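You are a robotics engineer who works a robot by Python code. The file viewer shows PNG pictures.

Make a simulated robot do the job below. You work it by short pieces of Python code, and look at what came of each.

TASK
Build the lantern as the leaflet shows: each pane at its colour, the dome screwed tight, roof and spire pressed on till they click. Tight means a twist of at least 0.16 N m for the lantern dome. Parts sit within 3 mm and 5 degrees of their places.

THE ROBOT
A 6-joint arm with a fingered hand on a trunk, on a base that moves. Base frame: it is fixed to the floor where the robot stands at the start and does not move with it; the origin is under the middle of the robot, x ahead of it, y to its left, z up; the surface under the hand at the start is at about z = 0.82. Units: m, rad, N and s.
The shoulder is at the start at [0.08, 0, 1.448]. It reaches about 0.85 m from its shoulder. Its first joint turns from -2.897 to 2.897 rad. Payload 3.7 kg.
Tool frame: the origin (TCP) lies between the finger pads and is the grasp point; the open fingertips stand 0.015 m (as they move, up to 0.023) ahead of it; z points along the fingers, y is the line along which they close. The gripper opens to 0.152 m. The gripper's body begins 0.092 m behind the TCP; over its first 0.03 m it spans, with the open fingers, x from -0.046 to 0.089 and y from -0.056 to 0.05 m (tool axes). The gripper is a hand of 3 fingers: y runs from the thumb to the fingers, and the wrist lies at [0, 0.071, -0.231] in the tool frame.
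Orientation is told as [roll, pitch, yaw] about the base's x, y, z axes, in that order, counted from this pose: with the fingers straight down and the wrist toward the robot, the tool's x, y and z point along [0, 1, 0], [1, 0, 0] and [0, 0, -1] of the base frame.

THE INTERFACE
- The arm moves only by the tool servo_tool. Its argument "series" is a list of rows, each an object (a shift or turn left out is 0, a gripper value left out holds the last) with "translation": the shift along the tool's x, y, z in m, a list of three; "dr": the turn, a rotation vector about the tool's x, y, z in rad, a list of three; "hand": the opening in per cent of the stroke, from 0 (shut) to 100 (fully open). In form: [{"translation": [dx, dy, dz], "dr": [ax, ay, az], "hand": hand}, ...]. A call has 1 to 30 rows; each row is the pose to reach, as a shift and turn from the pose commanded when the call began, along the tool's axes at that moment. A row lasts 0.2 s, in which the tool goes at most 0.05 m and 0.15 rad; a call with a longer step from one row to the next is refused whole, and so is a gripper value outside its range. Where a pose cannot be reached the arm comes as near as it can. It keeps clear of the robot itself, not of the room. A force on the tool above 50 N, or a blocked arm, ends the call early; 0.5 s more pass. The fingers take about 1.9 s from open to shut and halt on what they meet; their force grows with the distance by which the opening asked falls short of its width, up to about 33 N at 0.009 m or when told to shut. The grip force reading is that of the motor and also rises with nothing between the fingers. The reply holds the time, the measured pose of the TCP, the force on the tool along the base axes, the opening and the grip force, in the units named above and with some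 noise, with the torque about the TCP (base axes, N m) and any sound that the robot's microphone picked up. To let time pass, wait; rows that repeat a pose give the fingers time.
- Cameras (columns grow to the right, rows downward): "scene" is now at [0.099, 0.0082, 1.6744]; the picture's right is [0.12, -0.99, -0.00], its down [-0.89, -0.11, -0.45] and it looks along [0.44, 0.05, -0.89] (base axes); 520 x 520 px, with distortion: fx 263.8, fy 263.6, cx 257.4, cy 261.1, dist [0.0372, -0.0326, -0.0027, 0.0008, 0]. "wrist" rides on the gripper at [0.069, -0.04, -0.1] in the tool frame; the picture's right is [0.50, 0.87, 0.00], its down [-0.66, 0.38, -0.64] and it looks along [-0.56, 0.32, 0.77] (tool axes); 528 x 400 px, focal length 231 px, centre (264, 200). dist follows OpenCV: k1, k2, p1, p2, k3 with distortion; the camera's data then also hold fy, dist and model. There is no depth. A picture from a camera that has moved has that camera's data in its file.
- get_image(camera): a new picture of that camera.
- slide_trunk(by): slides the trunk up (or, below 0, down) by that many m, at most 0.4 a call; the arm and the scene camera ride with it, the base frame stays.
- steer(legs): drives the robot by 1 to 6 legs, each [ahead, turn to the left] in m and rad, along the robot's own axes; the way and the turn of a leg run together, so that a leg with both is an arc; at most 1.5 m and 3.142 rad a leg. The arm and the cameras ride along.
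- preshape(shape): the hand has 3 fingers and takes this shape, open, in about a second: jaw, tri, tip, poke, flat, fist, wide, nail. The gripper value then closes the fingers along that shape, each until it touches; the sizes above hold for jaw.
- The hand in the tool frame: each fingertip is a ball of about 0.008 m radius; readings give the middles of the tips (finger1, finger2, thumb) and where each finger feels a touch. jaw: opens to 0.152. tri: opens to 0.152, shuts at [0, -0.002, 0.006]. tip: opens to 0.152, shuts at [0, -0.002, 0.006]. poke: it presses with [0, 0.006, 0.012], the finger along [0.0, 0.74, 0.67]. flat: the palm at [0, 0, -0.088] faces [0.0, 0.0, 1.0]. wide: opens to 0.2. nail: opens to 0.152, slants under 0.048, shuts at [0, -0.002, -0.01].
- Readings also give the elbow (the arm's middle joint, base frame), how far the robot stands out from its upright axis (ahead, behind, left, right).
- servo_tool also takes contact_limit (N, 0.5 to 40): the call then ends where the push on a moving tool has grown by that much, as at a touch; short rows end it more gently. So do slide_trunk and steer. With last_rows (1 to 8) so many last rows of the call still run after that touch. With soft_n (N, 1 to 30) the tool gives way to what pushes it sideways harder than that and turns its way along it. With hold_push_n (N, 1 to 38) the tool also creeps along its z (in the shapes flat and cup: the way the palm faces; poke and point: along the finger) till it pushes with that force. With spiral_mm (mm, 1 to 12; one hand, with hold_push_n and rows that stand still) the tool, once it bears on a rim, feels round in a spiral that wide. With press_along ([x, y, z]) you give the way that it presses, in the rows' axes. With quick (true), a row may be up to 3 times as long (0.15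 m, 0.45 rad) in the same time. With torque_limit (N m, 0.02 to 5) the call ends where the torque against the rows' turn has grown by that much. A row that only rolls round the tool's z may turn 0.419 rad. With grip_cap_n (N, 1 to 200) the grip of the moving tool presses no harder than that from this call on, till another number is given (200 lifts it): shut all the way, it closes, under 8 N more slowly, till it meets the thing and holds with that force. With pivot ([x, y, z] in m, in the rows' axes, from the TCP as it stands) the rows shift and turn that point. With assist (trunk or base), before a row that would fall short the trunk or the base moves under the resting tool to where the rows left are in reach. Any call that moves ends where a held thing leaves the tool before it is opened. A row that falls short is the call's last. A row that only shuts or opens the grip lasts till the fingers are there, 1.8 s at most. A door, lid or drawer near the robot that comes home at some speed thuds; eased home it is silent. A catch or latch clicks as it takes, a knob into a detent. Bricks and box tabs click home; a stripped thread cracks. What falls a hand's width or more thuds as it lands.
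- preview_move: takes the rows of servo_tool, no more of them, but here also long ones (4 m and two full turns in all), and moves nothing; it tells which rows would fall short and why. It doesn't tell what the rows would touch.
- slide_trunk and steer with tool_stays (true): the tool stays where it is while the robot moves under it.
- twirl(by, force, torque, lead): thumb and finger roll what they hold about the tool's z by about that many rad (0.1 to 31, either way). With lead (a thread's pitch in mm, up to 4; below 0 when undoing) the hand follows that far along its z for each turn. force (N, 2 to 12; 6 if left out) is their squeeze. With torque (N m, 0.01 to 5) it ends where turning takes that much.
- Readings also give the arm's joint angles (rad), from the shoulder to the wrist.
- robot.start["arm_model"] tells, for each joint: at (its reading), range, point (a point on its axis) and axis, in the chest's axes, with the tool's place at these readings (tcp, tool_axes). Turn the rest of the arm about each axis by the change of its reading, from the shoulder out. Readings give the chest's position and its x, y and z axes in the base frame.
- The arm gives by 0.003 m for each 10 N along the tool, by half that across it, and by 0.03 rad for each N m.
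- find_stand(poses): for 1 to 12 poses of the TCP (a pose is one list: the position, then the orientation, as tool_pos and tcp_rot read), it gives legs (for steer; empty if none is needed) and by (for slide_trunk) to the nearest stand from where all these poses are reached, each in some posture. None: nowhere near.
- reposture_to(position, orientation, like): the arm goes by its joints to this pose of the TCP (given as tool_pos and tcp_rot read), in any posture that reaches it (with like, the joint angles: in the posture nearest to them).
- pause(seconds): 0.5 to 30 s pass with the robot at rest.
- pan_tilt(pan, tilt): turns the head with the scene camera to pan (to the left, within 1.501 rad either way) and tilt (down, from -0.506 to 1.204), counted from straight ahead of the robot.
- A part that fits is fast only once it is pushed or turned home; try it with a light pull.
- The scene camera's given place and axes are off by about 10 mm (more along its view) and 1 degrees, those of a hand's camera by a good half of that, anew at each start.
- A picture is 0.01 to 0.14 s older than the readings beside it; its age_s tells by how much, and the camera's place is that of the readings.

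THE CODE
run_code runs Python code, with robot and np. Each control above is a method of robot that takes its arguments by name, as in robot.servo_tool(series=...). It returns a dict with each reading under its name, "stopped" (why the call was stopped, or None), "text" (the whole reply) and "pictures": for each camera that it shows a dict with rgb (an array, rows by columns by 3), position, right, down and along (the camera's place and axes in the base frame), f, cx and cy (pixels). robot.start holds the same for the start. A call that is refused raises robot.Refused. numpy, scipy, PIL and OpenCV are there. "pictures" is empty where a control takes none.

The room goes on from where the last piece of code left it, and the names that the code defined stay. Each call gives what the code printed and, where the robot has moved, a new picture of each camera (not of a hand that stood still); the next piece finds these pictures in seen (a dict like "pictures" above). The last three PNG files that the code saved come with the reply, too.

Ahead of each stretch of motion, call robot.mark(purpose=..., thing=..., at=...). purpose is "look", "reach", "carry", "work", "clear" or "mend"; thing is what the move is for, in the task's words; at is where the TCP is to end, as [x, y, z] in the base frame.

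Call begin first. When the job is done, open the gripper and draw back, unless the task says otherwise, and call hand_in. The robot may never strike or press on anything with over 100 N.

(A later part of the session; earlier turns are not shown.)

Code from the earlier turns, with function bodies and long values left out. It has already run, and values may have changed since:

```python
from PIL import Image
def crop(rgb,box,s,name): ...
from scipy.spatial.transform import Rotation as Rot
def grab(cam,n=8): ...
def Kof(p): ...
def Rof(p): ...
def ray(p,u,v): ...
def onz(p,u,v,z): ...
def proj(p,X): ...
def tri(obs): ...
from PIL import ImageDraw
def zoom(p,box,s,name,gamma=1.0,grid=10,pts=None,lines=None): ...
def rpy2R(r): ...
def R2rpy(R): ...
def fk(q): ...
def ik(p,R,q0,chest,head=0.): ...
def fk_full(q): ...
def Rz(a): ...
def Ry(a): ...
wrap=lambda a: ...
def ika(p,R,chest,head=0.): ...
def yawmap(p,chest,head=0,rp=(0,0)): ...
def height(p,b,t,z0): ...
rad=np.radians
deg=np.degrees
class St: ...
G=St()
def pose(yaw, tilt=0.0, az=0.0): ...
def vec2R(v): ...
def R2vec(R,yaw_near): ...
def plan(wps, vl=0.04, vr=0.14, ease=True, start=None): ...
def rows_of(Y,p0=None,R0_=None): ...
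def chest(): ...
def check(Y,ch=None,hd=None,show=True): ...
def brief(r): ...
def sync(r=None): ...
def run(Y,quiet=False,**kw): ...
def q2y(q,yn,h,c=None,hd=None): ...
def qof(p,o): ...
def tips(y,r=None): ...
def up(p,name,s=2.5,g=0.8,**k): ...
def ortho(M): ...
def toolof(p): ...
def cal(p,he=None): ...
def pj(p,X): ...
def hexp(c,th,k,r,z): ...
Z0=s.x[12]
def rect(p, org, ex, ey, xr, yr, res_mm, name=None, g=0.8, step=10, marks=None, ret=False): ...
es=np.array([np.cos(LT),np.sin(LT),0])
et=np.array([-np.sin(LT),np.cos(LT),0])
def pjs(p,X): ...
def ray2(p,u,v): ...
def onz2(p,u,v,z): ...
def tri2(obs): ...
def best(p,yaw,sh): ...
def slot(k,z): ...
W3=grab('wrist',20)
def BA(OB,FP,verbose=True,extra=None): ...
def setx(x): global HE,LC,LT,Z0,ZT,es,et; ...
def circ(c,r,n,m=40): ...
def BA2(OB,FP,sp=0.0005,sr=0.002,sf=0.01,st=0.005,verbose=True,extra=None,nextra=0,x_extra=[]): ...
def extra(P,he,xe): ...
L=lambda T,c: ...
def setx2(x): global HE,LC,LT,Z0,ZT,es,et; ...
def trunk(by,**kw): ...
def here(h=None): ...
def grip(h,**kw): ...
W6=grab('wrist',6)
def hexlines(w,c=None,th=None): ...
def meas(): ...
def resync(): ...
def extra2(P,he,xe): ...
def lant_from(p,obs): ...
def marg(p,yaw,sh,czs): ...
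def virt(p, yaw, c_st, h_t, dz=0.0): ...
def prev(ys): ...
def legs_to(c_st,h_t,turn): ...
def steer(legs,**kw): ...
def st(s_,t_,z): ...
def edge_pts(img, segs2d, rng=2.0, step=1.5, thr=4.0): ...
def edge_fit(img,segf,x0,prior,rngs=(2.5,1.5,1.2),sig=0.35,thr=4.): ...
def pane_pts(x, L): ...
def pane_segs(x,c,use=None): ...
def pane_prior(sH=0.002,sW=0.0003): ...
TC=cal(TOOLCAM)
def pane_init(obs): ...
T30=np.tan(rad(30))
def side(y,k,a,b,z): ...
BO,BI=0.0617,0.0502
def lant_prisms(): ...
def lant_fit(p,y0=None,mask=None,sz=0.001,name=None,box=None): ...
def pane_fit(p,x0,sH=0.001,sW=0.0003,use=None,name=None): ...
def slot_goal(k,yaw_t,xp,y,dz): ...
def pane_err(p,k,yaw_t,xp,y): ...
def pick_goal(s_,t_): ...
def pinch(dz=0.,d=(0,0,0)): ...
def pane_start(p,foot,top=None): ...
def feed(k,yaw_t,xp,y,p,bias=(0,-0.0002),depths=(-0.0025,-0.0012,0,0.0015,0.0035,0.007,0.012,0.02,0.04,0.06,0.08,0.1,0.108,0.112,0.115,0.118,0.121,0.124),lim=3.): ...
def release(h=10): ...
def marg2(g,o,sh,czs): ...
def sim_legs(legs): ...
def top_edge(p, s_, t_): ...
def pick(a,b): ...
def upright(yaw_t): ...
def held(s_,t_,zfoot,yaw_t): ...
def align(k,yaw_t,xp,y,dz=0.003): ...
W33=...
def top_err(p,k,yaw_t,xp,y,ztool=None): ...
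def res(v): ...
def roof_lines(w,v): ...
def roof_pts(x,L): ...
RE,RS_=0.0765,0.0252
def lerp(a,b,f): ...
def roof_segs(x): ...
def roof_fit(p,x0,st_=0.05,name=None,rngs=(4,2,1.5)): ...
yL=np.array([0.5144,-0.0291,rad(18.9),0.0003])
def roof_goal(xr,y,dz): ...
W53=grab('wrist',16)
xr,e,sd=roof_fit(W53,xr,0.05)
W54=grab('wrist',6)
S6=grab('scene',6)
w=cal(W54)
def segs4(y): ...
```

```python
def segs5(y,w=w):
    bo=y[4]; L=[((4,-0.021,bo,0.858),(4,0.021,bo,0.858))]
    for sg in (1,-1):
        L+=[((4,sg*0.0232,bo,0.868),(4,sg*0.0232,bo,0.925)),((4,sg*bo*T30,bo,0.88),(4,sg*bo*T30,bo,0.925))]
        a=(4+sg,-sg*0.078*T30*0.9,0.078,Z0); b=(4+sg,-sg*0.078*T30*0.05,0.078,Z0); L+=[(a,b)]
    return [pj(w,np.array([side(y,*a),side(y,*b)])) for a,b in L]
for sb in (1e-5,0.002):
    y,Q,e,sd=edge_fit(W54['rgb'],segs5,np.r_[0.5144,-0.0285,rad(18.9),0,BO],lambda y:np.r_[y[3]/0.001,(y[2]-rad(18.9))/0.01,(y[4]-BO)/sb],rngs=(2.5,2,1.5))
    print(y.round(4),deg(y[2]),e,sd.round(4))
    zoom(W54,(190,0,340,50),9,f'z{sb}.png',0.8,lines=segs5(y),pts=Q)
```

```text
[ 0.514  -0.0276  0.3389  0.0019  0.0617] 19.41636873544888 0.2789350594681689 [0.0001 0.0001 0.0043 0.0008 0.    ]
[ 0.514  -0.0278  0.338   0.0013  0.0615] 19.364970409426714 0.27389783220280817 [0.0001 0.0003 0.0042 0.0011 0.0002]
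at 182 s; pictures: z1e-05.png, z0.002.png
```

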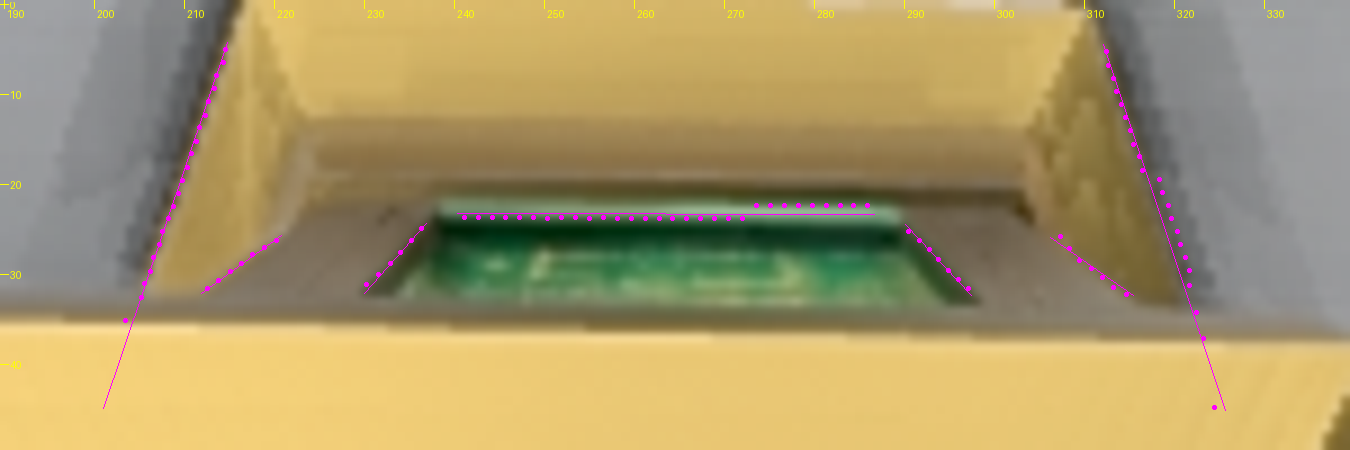

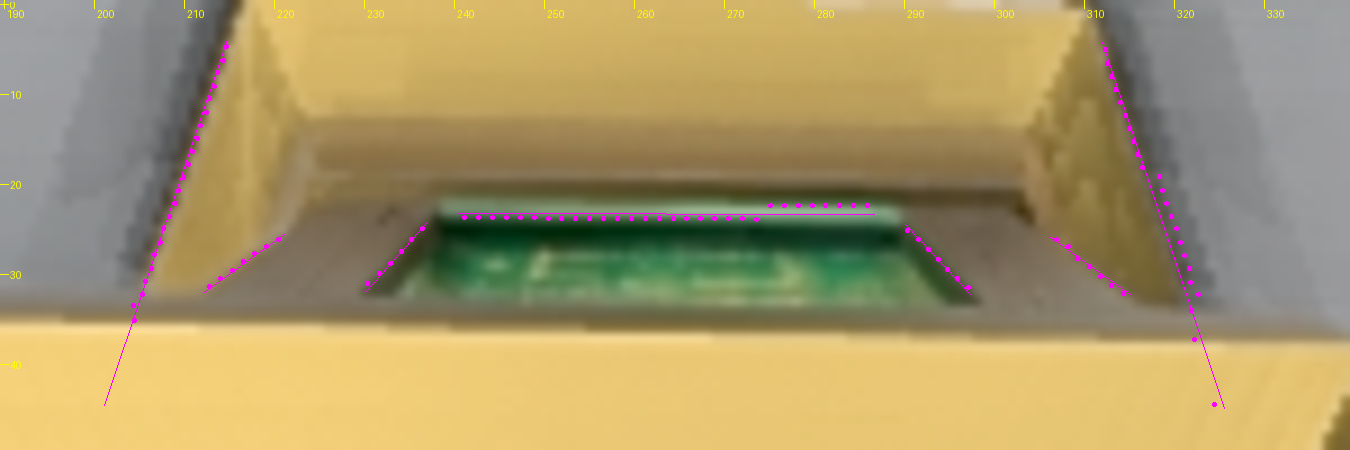

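```python
o=R2vec(G.R,G.yaw); o[0]+=0.3
p0=G.p+[-0.0023,0,0]
robot.mark(purpose='carry',thing='roof',at=(p0-[0,0,0.016]).tolist())
Y=np.array([np.r_[p0-[0,0,dz],o,0] for dz in (0.0015,0.003,0.005,0.007,0.009,0.011,0.013,0.015,0.017,0.019)])
r=run(Y,contact_limit=4.5)
W55=grab('wrist',6); p,R=toolof(W55); xr2,e2,sd2=roof_fit(W55,xr); print(xr2.round(4),'foot',(p+R@xr2[:3]).round(4),R2vec(R@Rot.from_rotvec(xr2[3:6]).as_matrix(),139).round(2),p.round(4))
```

```text
t: 184.7
tool_pos: [0.5152, -0.0295, 1.0135]
tcp_rot: [-0.004, -0.018, 2.434]
ft_force: [0.3, 0.1, -2.8]
wrist_torque: [-0.06, 0.06, -0.04]
gripper_width: 0.0353
grip_force: 22.0
shape: jaw
fingertips: [[0.0222, 0.0129, 0.0065], [-0.022, 0.0137, 0.0058], [-0.0004, -0.0229, 0.0057]]
touch: [[0.0173, 0.0093, 0.0066], [-0.0185, 0.0099, 0.0062], [0.0006, -0.0185, 0.0053]]
joint angles: [-0.648, 0.438, 0.0, 1.784, -0.553, -1.756, -2.41]
elbow: [0.242, -0.0472, 1.1158]
joints allow a turn about the tool's z of: [0.524, -0.698]
trunk travel left (down, up): [-0.77, 0.07]
robot x, y, heading: [-0.0001, -0.0612, -0.384]
stands out: [0.537, 0.268, 0.304, 0.304]
chest position: [-0.0016, -0.062, 1.41]
chest axes: [[0.9256, -0.3786, -0.0001], [0.3786, 0.9256, 0.0], [0.0001, 0.0, 1.0]]
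head pan, tilt: [0.12, 1.107]
heard: snap
stopped in row 10: the force on the tool changed by as much as was asked; the commanded pose now lies on the row's line, as far along as the tool got
[0.0005 0.0005 0.0537 0.0202 0.004  0.0086] foot [ 0.5145 -0.0291  0.9596] [139.09   0.16  -0.05] [ 0.5158 -0.0298  1.0133]
at 185 s; pictures: scene, wrist
```

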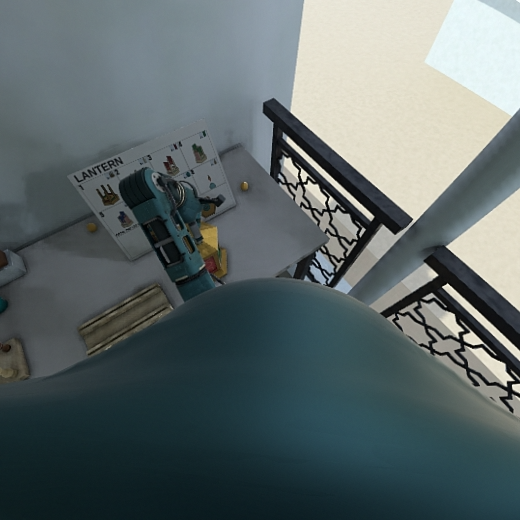

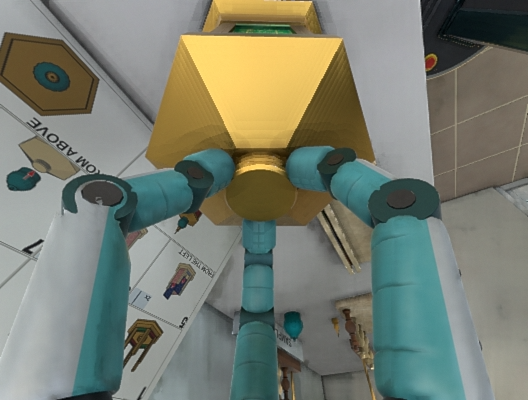

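```python
resync(); print(G.p)
robot.mark(purpose='work',thing='roof',at=(G.p-[0,0,0.002]).tolist())
o=R2vec(G.R,G.yaw); p0=G.p.copy()
Y=np.array([np.r_[p0-[0,0,dz],o,0] for dz in (0.002,0.004,0.006,0.008,0.008)])
r=run(Y,contact_limit=18)
print(r['text'])
W56=grab('wrist',6); p,R=toolof(W56); xr2,e2,sd2=roof_fit(W56,xr); print(xr2.round(4),'foot',(p+R@xr2[:3]).round(4),R2vec(R@Rot.from_rotvec(xr2[3:6]).as_matrix(),139).round(2),p.round(4))
```

```text
[ 0.5158 -0.0298  1.0133]
stopped : None | t : 186.2 | tool_pos : [0.5151, -0.0295, 1.0133] | tcp_rot : [-0.005, -0.014, 2.432] | ft_force : [0.4, -1.4, 12.5] | wrist_torque : [-0.09, 0.28, -0.03] | gripper_width : 0.0359 | grip_force : 22.2 | fingertips : [[0.0225, 0.0125, 0.0047], [-0.022, 0.0137, 0.0058], [-0.0004, -0.0229, 0.0057]] | touch : [[0.02, 0.0101, 0.0099], [-0.0189, 0.0107, 0.008], [-0.0003, -0.019, 0.0052]] | joint angles : [-0.648, 0.438, 0.0, 1.778, -0.553, -1.749, -2.405] | joints allow a turn about the tool's z of : [0.524, -0.698] | trunk travel left (down, up) : [-0.77, 0.07] | robot x, y, heading : [-0.0001, -0.0612, -0.384] | chest position : [-0.0032, -0.0614, 1.4101] | 
err mm [-0.7  0.3  8. ]
t: 186.2
tool_pos: [0.5151, -0.0295, 1.0133]
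tcp_rot: [-0.005, -0.014, 2.432]
ft_force: [0.4, -1.4, 12.5]
wrist_torque: [-0.09, 0.28, -0.03]
gripper_width: 0.0359
grip_force: 22.2
shape: jaw
fingertips: [[0.0225, 0.0125, 0.0047], [-0.022, 0.0137, 0.0058], [-0.0004, -0.0229, 0.0057]]
touch: [[0.02, 0.0101, 0.0099], [-0.0189, 0.0107, 0.008], [-0.0003, -0.019, 0.0052]]
joint angles: [-0.648, 0.438, 0.0, 1.778, -0.553, -1.749, -2.405]
elbow: [0.242, -0.0472, 1.1158]
joints allow a turn about the tool's z of: [0.524, -0.698]
trunk travel left (down, up): [-0.77, 0.07]
robot x, y, heading: [-0.0001, -0.0612, -0.384]
stands out: [0.536, 0.268, 0.304, 0.304]
chest position: [-0.0032, -0.0614, 1.4101]
chest axes: [[0.9255, -0.3786, 0.0012], [0.3786, 0.9255, 0.0008], [-0.0014, -0.0003, 1.0]]
head pan, tilt: [0.12, 1.107]
[0.0006 0.0006 0.0534 0.0156 0.0074 0.0085] foot [ 0.5157 -0.029   0.9596] [138.92   0.02  -0.1 ] [ 0.5169 -0.0297  1.013 ]
at 186 s; pictures: scene, wrist
```

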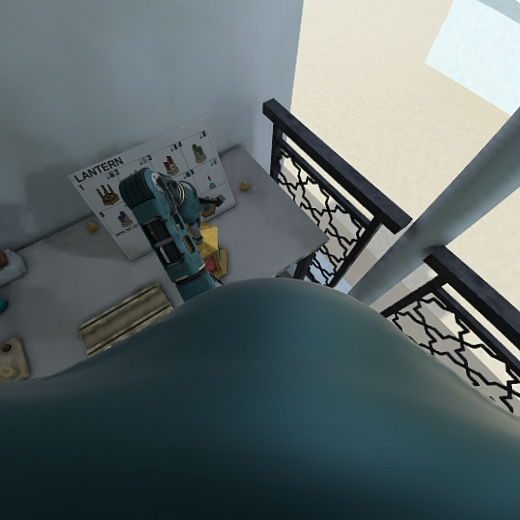

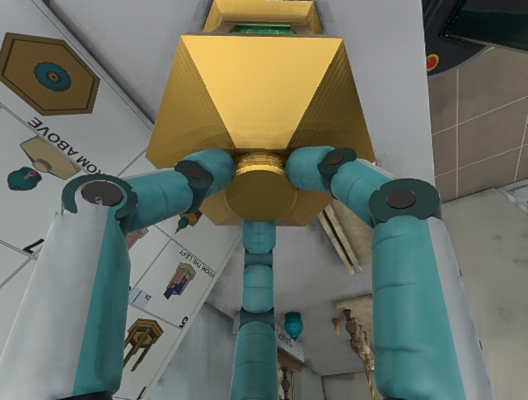

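```python
robot.mark(purpose='work',thing='roof',at=(p0+[0,0,0.002]).tolist())
Y=np.array([np.r_[p0+[0,0,dz],o,0] for dz in (-0.004,-0.001,0.001,0.002,0.002,0.002)])
r=run(Y)
print(r['text'][-300:])
W57=grab('wrist',6); p,R=toolof(W57); xr2,e2,sd2=roof_fit(W57,xr); print(xr2.round(4),'foot',(p+R@xr2[:3]).round(4),R2vec(R@Rot.from_rotvec(xr2[3:6]).as_matrix(),139).round(2),p.round(4))
zoom(W55,(180,0,350,60),7,'a.png',0.8);zoom(W57,(180,0,350,60),7,'b.png',0.8)
```

```text
stopped : None | t : 187.9 | tool_pos : [0.5152, -0.0294, 1.0136] | tcp_rot : [-0.004, -0.017, 2.436] | ft_force : [1.1, -0.5, -6.7] | mean force : [1.99, -0.9, -6.54] | wrist_torque : [-0.09, 0.0, -0.01] | gripper_width : 0.0353 | grip_force : 22.1 | fingertips : [[0.0223, 0.0123, 0.0064], [-0.022, 0.0137, 0.0058], [-0.0004, -0.0229, 0.0057]] | touch : [[0.0169, 0.011, 0.0057], [-0.0175, 0.0103, 0.0059], [0.0002, -0.0178, 0.0052]] | joint angles : [-0.648, 0.435, 0.0, 1.791, -0.555, -1.759, -2.41] | joints allow a turn about the tool's z of : [0.524, -0.698] | trunk travel left (down, up) : [-0.77, 0.07] | robot x, y, heading : [-0.0001, -0.0612, -0.384] | chest position : [0.0004, -0.0617, 1.4108] | 
err mm [-0.6  0.4 -1.7]
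98]
trunk travel left (down, up): [-0.77, 0.07]
robot x, y, heading: [-0.0001, -0.0612, -0.384]
stands out: [0.537, 0.268, 0.304, 0.304]
chest position: [0.0004, -0.0617, 1.4108]
chest axes: [[0.9256, -0.3786, -0.0011], [0.3786, 0.9256, -0.0004], [0.0012, -0.0001, 1.0]]
head pan, tilt: [0.12, 1.107]
[0.0005 0.0004 0.0538 0.0187 0.0057 0.0098] foot [ 0.5145 -0.0278  0.9593] [138.98  -0.    -0.1 ] [ 0.5157 -0.0284  1.0131]
at 188 s; pictures: scene, wrist, a.png, b.png
```

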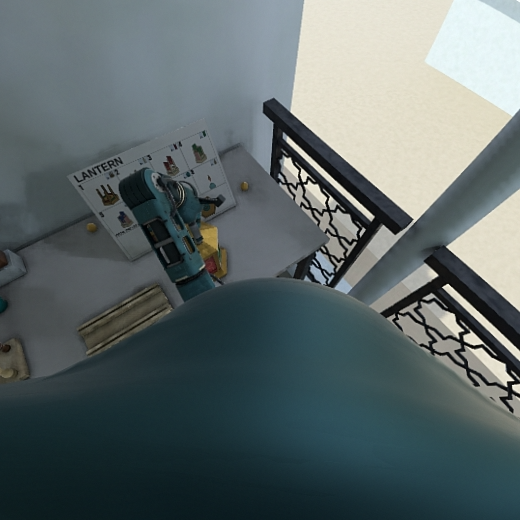

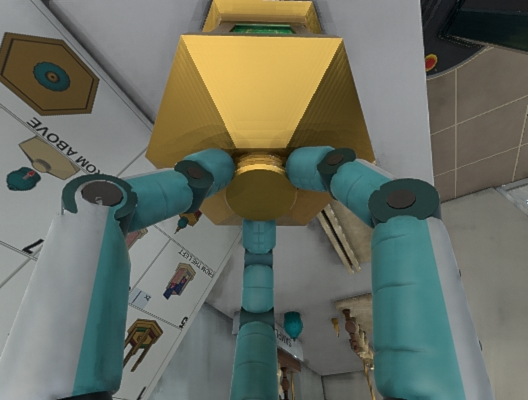

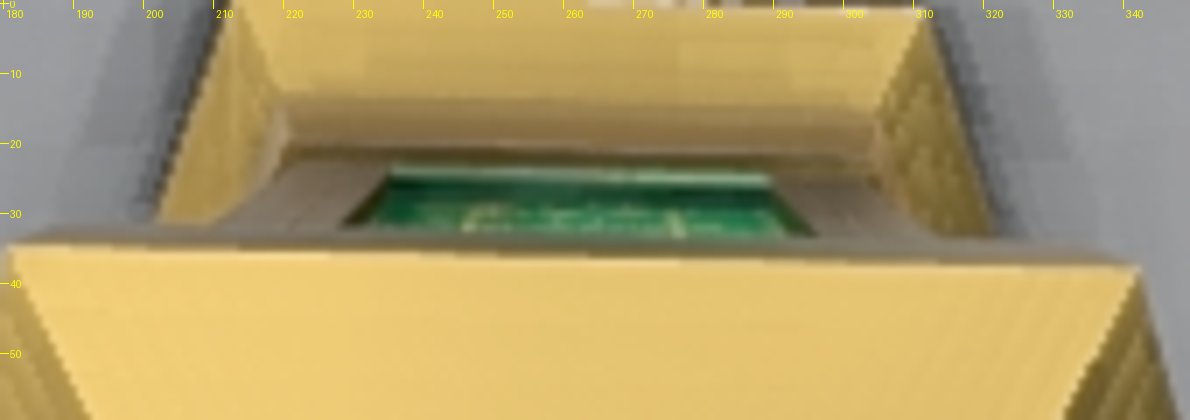

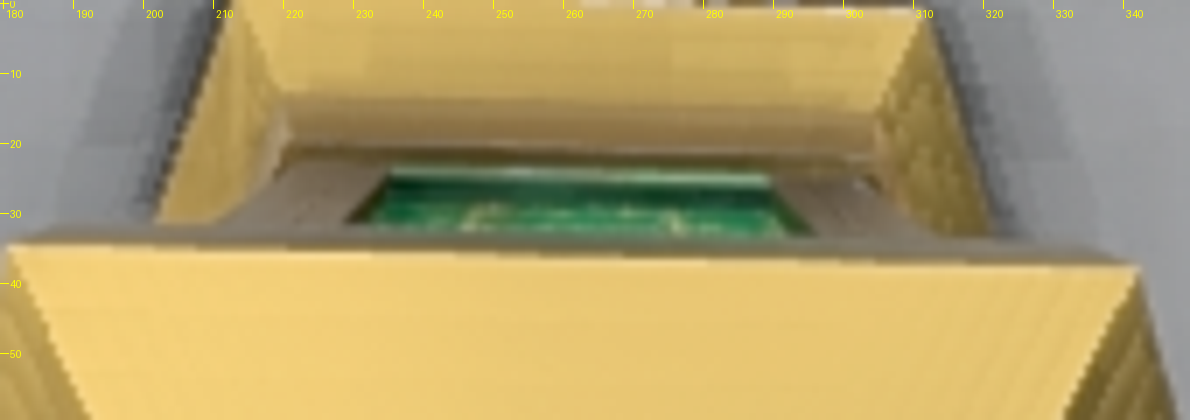

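```python
dome0=np.array([0.5385,0.602,0.85]); sp0=np.array([0.42,0.64,0.84])
def best(X,names):
    out=[]
    for n in names:
        W=globals().get(n)
        if not isinstance(W,dict) or 'rgb' not in W: continue
        w=cal(W); Xc=(X-w['position'])@Rof(w).T; uv=pj(w,X)[0]
        if Xc[2]>0 and 10<uv[0]<518 and 10<uv[1]<390: out.append((round(float(Xc[2]),3),n,uv.round(0).tolist(),round(float(np.linalg.norm(Xc)),2)))
    return sorted(out)
names=[f'W{i}' for i in range(58)]
print(best(dome0,names)[:12]); print(best(sp0,names)[:12])
lf=st(0.68,-0.36,0.89); print(best(lf,names)[:12])
zoom(W57,(0,0,160,200),6,'a.png',0.8)
zoom(W57,(260,280,380,360),10,'b.png',0.7)
```

```text
[(0.33, 'W38', [18.0, 216.0], 0.48), (0.331, 'W21', [39.0, 149.0], 0.47), (0.362, 'W6', [213.0, 349.0], 0.44), (0.363, 'W5', [211.0, 347.0], 0.44), (0.376, 'W28', [21.0, 245.0], 0.55), (0.413, 'W12', [23.0, 248.0], 0.6), (0.417, 'W13', [27.0, 251.0], 0.6), (0.436, 'W4', [222.0, 292.0], 0.48), (0.493, 'W20', [11.0, 276.0], 0.75), (0.513, 'W25', [66.0, 299.0], 0.71), (0.542, 'W16', [29.0, 248.0], 0.78), (0.542, 'W26', [78.0, 283.0], 0.72)]
[(0.342, 'W22', [85.0, 248.0], 0.44), (0.343, 'W33', [40.0, 217.0], 0.48), (0.384, 'W44', [38.0, 242.0], 0.54), (0.396, 'W14', [20.0, 290.0], 0.6), (0.396, 'W15', [20.0, 289.0], 0.6), (0.406, 'W38', [91.0, 262.0], 0.52), (0.413, 'W21', [111.0, 204.0], 0.49), (0.419, 'W6', [274.0, 358.0], 0.51), (0.42, 'W5', [272.0, 356.0], 0.51), (0.453, 'W28', [87.0, 282.0], 0.59), (0.488, 'W12', [92.0, 276.0], 0.63), (0.492, 'W13', [95.0, 277.0], 0.63)]
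[(0.205, 'W43', [29.0, 92.0], 0.31), (0.211, 'W41', [35.0, 93.0], 0.31), (0.274, 'W40', [92.0, 74.0], 0.37), (0.277, 'W51', [140.0, 367.0], 0.37), (0.278, 'W39', [94.0, 75.0], 0.38), (0.279, 'W50', [140.0, 365.0], 0.37), (0.295, 'W2', [82.0, 191.0], 0.38), (0.299, 'W31', [94.0, 253.0], 0.38), (0.32, 'W52', [119.0, 195.0], 0.38), (0.331, 'W36', [180.0, 286.0], 0.37), (0.346, 'W49', [163.0, 291.0], 0.4), (0.357, 'W37', [188.0, 265.0], 0.39)]
at 188 s; pictures: a.png, b.png
```

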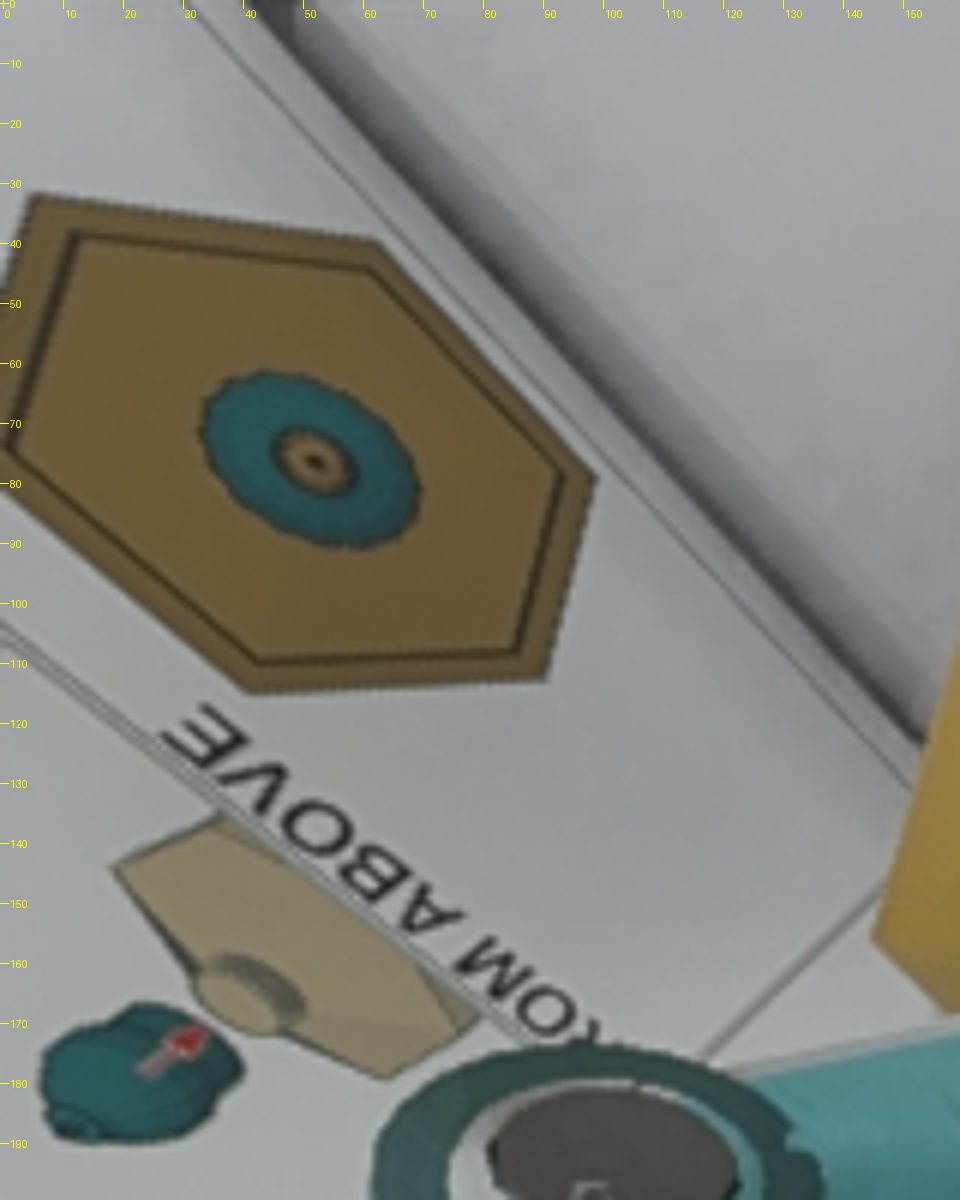

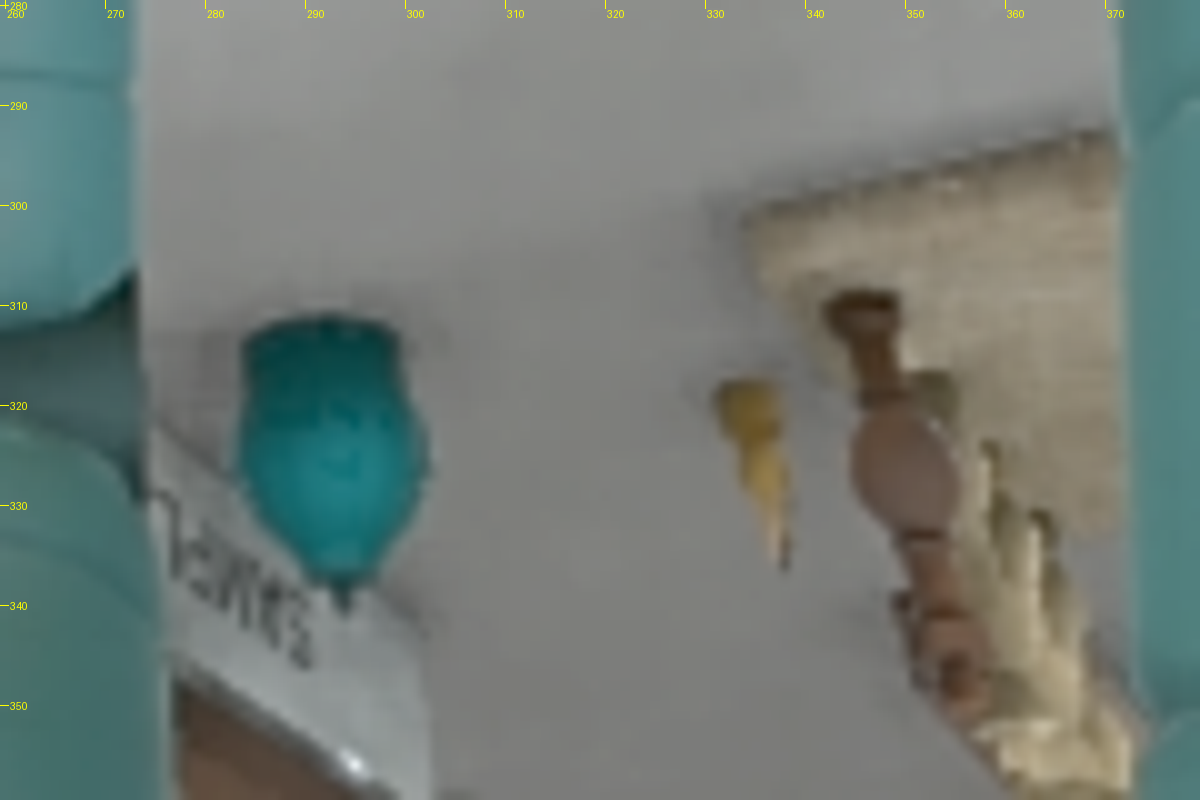

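```python
def tiles(items,name,half=40,s=6,g=0.7,cols=3,lines=None):
    ims=[]
    for n,X in items:
        W=globals()[n]; uv=pj(cal(W),X)[0]; b=(int(uv[0]-half),int(uv[1]-half),int(uv[0]+half),int(uv[1]+half))
        zoom(W,b,s,'/tmp/t.png',g,lines=lines(W) if lines else None); im=Image.open('/tmp/t.png').copy(); ImageDraw.Draw(im).text((30,30),n,fill=(255,0,0)); ims.append(im)
    w_,h_=ims[0].size; rows=-(-len(ims)//cols); out=Image.new('RGB',(w_*cols,h_*rows))
    for i,im in enumerate(ims): out.paste(im,((i%cols)*w_,(i//cols)*h_))
    out.save(name)
tiles([(n,dome0) for n in ['W38','W21','W6','W4','W3','W25']],'a.png',half=36,s=6)
tiles([(n,sp0) for n in ['W22','W33','W44','W21','W6','W38']],'b.png',half=36,s=6)
lf8=st(0.73,-0.385,0.94); print(best(lf8,names)[:12])
```

```text
[(0.239, 'W40', [10.0, 86.0], 0.37), (0.245, 'W39', [15.0, 88.0], 0.38), (0.279, 'W2', [34.0, 238.0], 0.4), (0.284, 'W52', [55.0, 222.0], 0.38), (0.294, 'W31', [68.0, 308.0], 0.41), (0.311, 'W49', [110.0, 327.0], 0.41), (0.325, 'W36', [158.0, 336.0], 0.41), (0.351, 'W37', [167.0, 312.0], 0.42), (0.372, 'W32', [114.0, 245.0], 0.45), (0.386, 'W30', [120.0, 237.0], 0.46), (0.393, 'W29', [124.0, 238.0], 0.46), (0.415, 'W1', [221.0, 270.0], 0.44)]
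at 188 s; pictures: a.png, t.png, b.png
```

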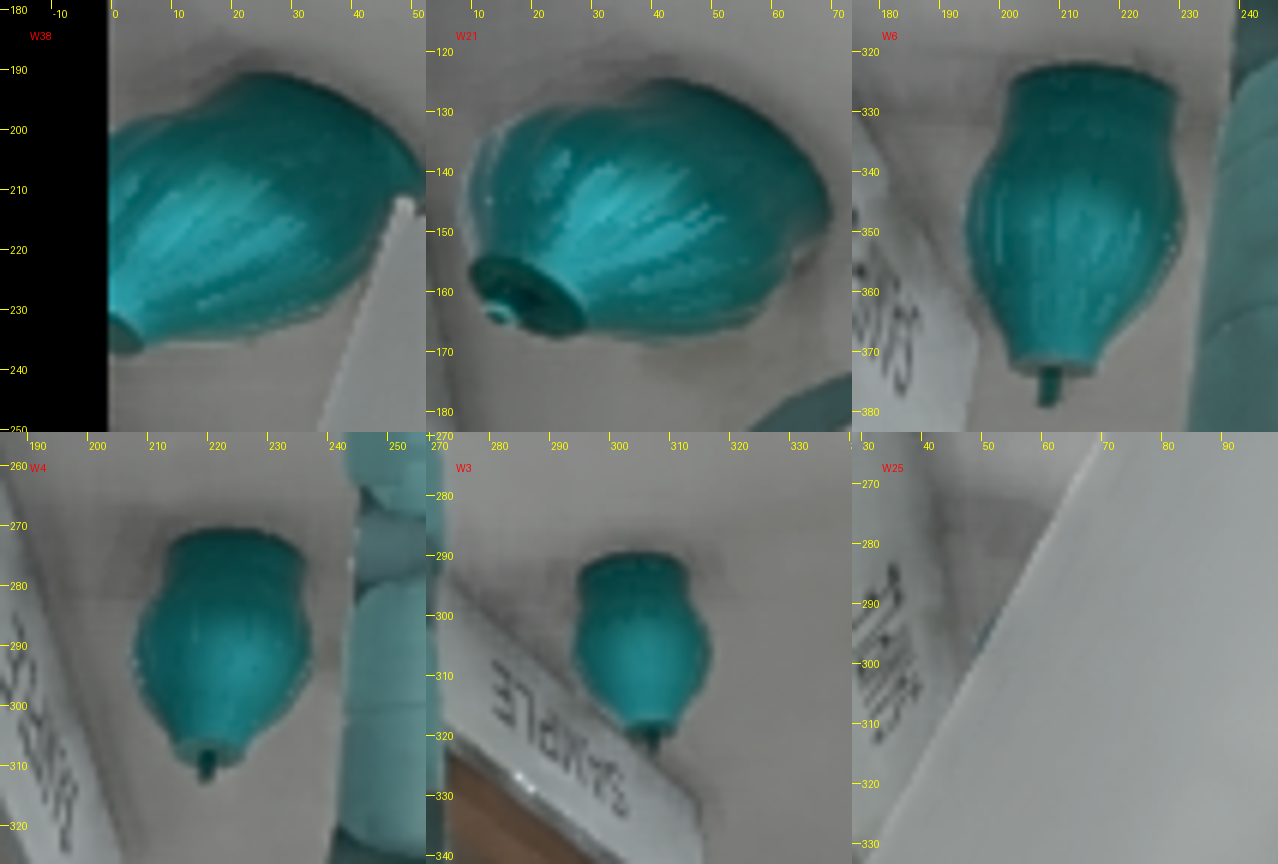

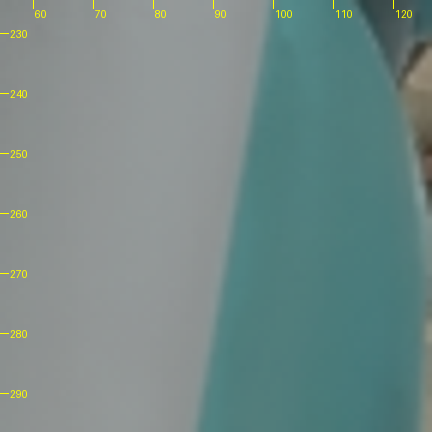

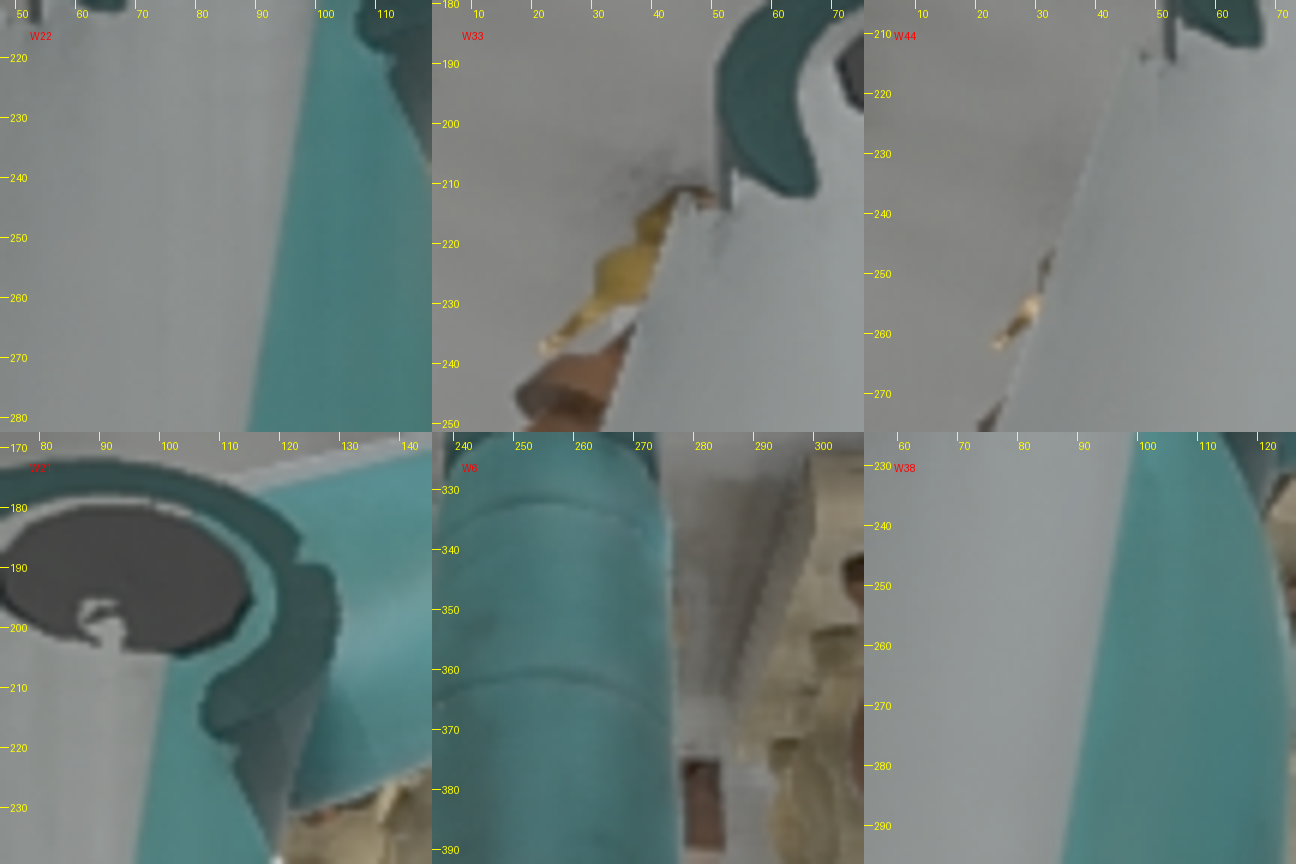

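```python
tiles([(n,lf8) for n in ['W52','W2','W31','W32']],'a.png',half=50,s=6,cols=2)
up(W6,'b.png'); 
zoom(W3,(220,230,440,400),6,'c.png',0.7)
```

```text
at 188 s; pictures: a.png, b.png, c.png
```

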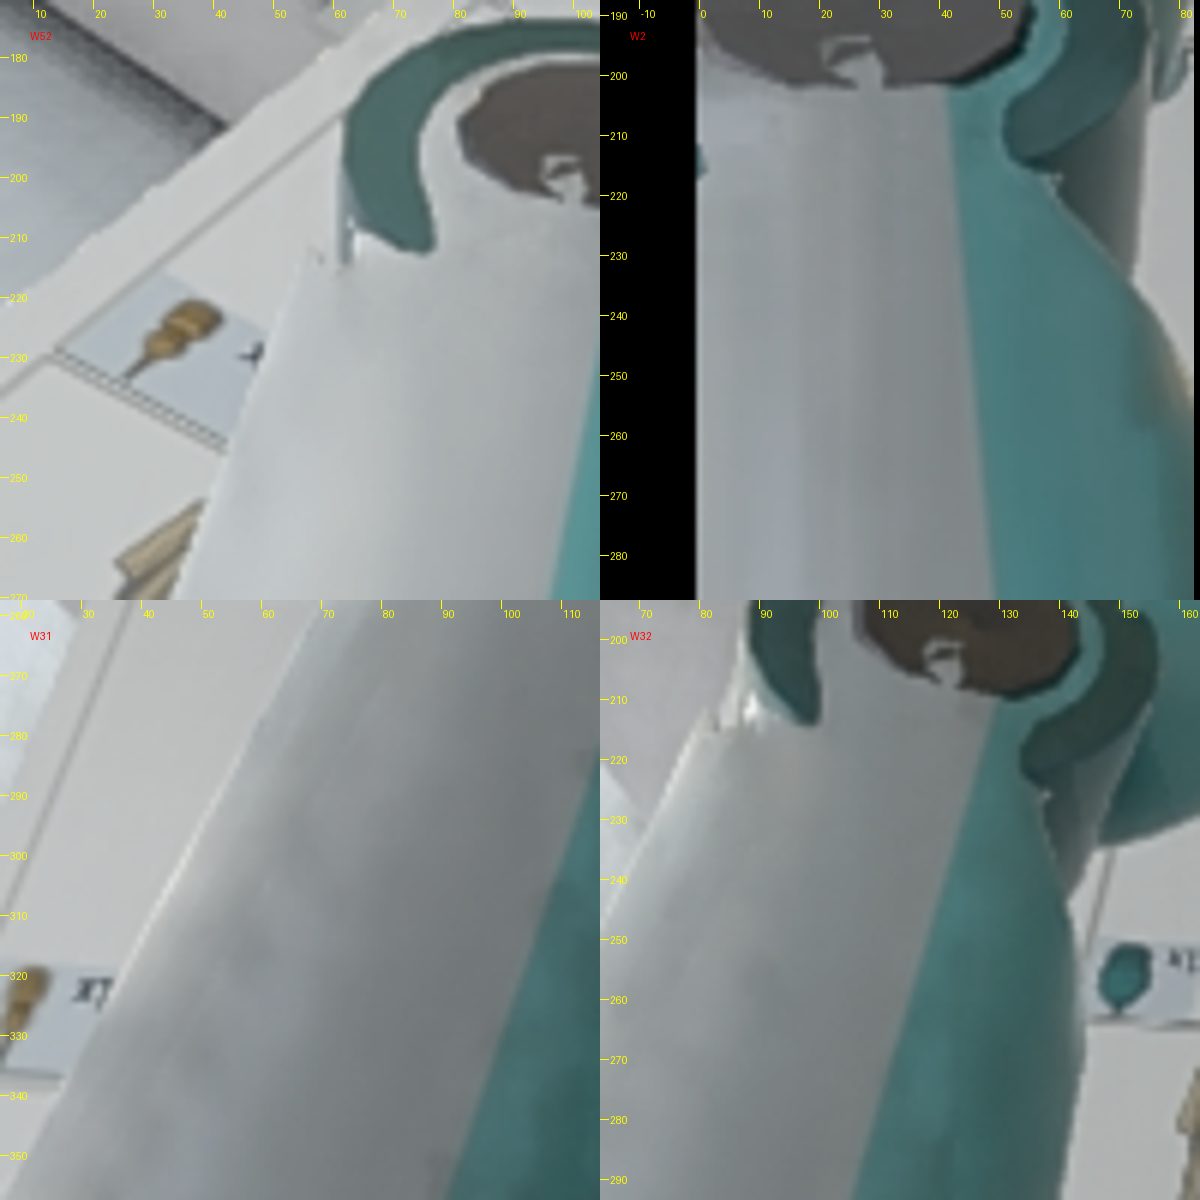

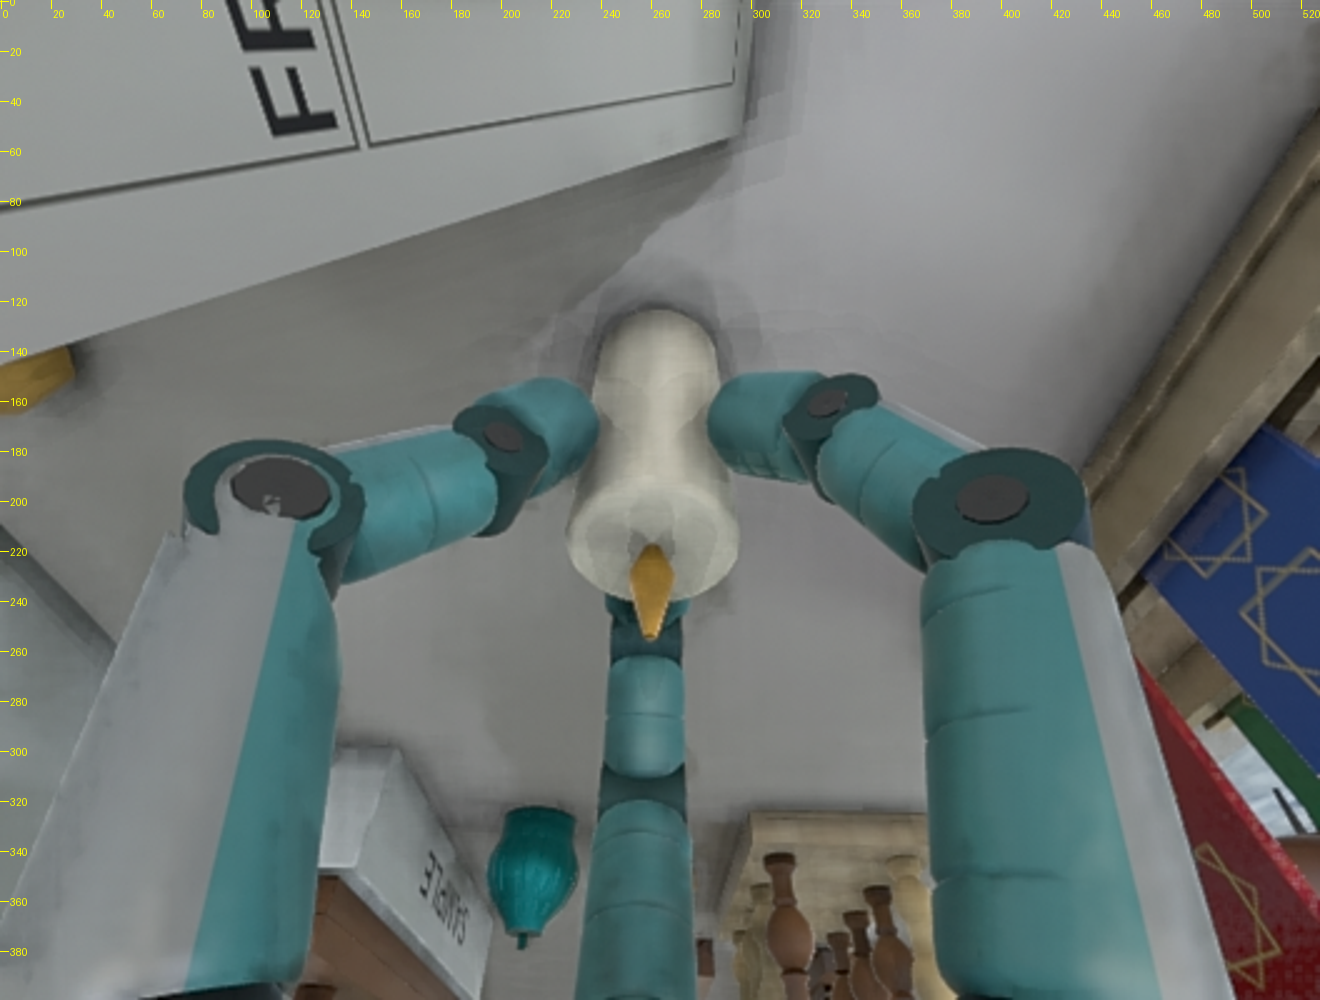

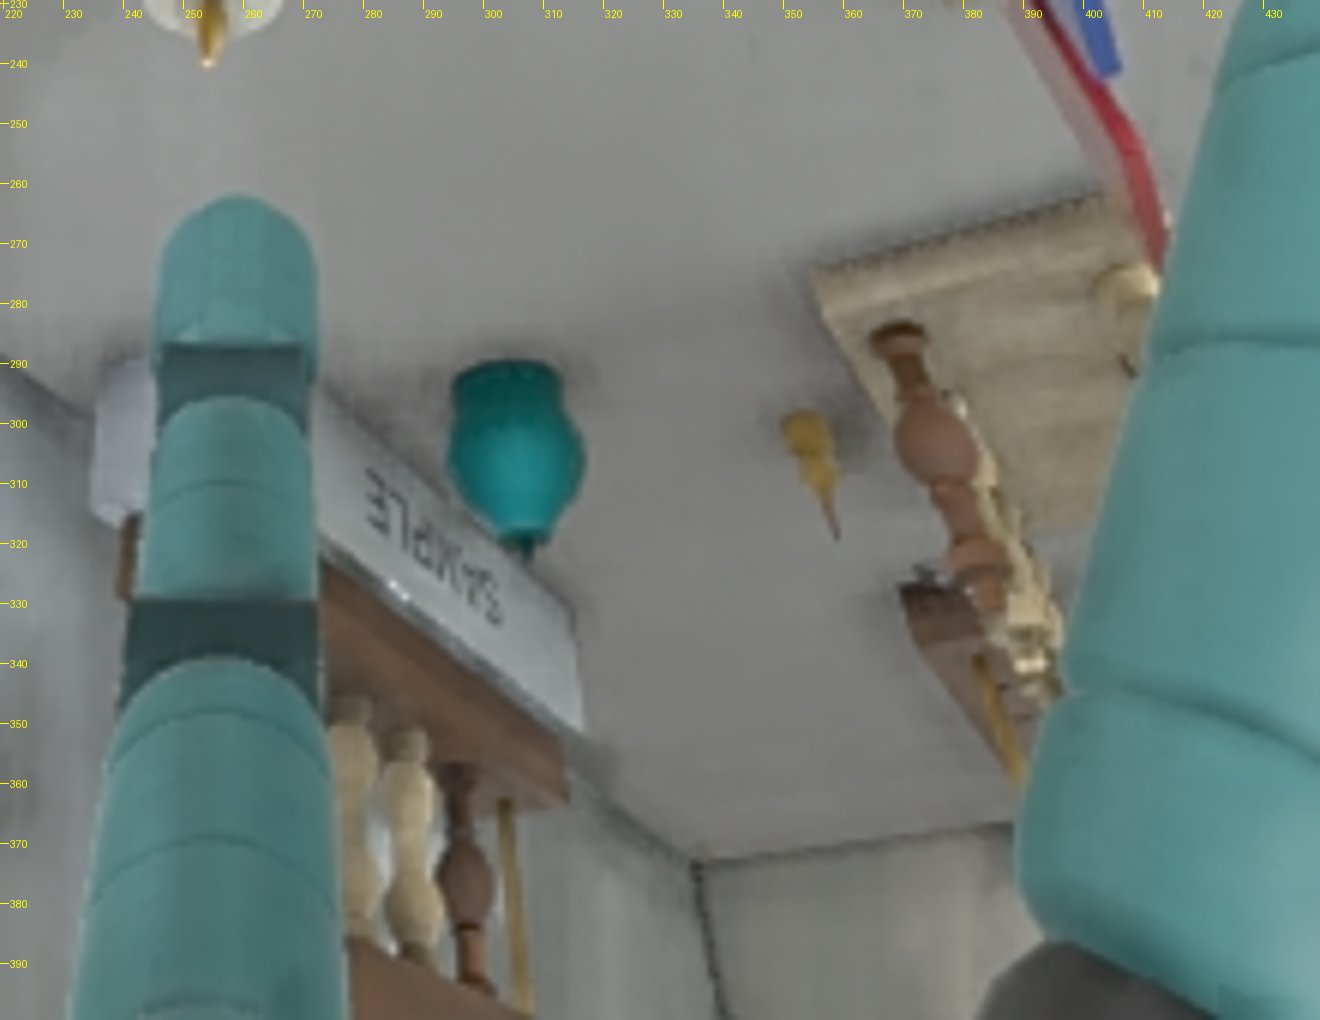

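```python
c_=lambda n:cal(globals()[n])
def T_(obs):
    r=tri2([(c_(n),u,v) for n,u,v in obs]); return r
def stz(X): X=np.array(X); return np.array([X@es,X@et,X[2]]).round(4)
for nm,obs in {'pin':[('W6',208.7,378.7),('W4',219.7,312.3),('W21',14.5,164),('W3',307.3,322),('W57',293.8,340.5)],'top':[('W6',209.3,372.3),('W4',220.2,307.5),('W21',19,160.5)],'spire':[('W3',359,319.3),('W57',337.8,336),('W33',22,237.5),('W44',23.7,261.5)]}.items():
    r=T_(obs); print(nm,r); X=r[0] if isinstance(r,tuple) else r; print(stz(X))
for nm,n,u,v,z in [('plinth near bottom','W6',159,299,0.82),('plinth far bottom','W3',315,331,0.82),('tray corner','W3',355,273,0.82),('tray corner','W6',299,324,0.82),('tray c2','W3',403,260,0.82),('spindle foot','W3',369.5,286,0.836),('spindle foot','W6',311,343,0.836),('spire foot','W3',353.7,299.7,0.82),('spire foot','W57',334,319,0.82),('dome foot front','W6',215,322,0.82)]:
    print(nm,stz(onz2(c_(n),u,v,z)))
up(W3,'a.png'); up(W33,'b.png')
```

```text
pin (array([0.539 , 0.6029, 0.8879]), [array([-1.1,  0.4]), array([-0.7, -0. ]), array([ 2.3, -0.9]), array([0.8, 0.8]), array([ 0.1, -0.1])])
[0.7055 0.3954 0.8879]
top (array([0.5389, 0.603 , 0.8805]), [array([-0.7,  0.6]), array([-0.5,  0.6]), array([ 2.4, -0.3])])
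[0.7054 0.3954 0.8805]
spire (array([0.4153, 0.6588, 0.8675]), [array([0.2, 0.3]), array([-0.2,  0.3]), array([ 1.7, -0.1]), array([-0.4, -0.6])])
[0.6066 0.4884 0.8675]
plinth near bottom [0.7727 0.296  0.82  ]
plinth far bottom [0.7715 0.6271 0.82  ]
tray corner [0.5664 0.3611 0.82  ]
tray corner [0.5691 0.3709 0.82  ]
tray c2 [0.4648 0.3622 0.82  ]
spindle foot [0.5498 0.4024 0.836 ]
spindle foot [0.5466 0.405  0.836 ]
spire foot [0.605 0.483 0.82 ]
spire foot [0.6058 0.4878 0.82  ]
dome foot front [0.7034 0.3693 0.82  ]
at 188 s; pictures: a.png, b.png
```

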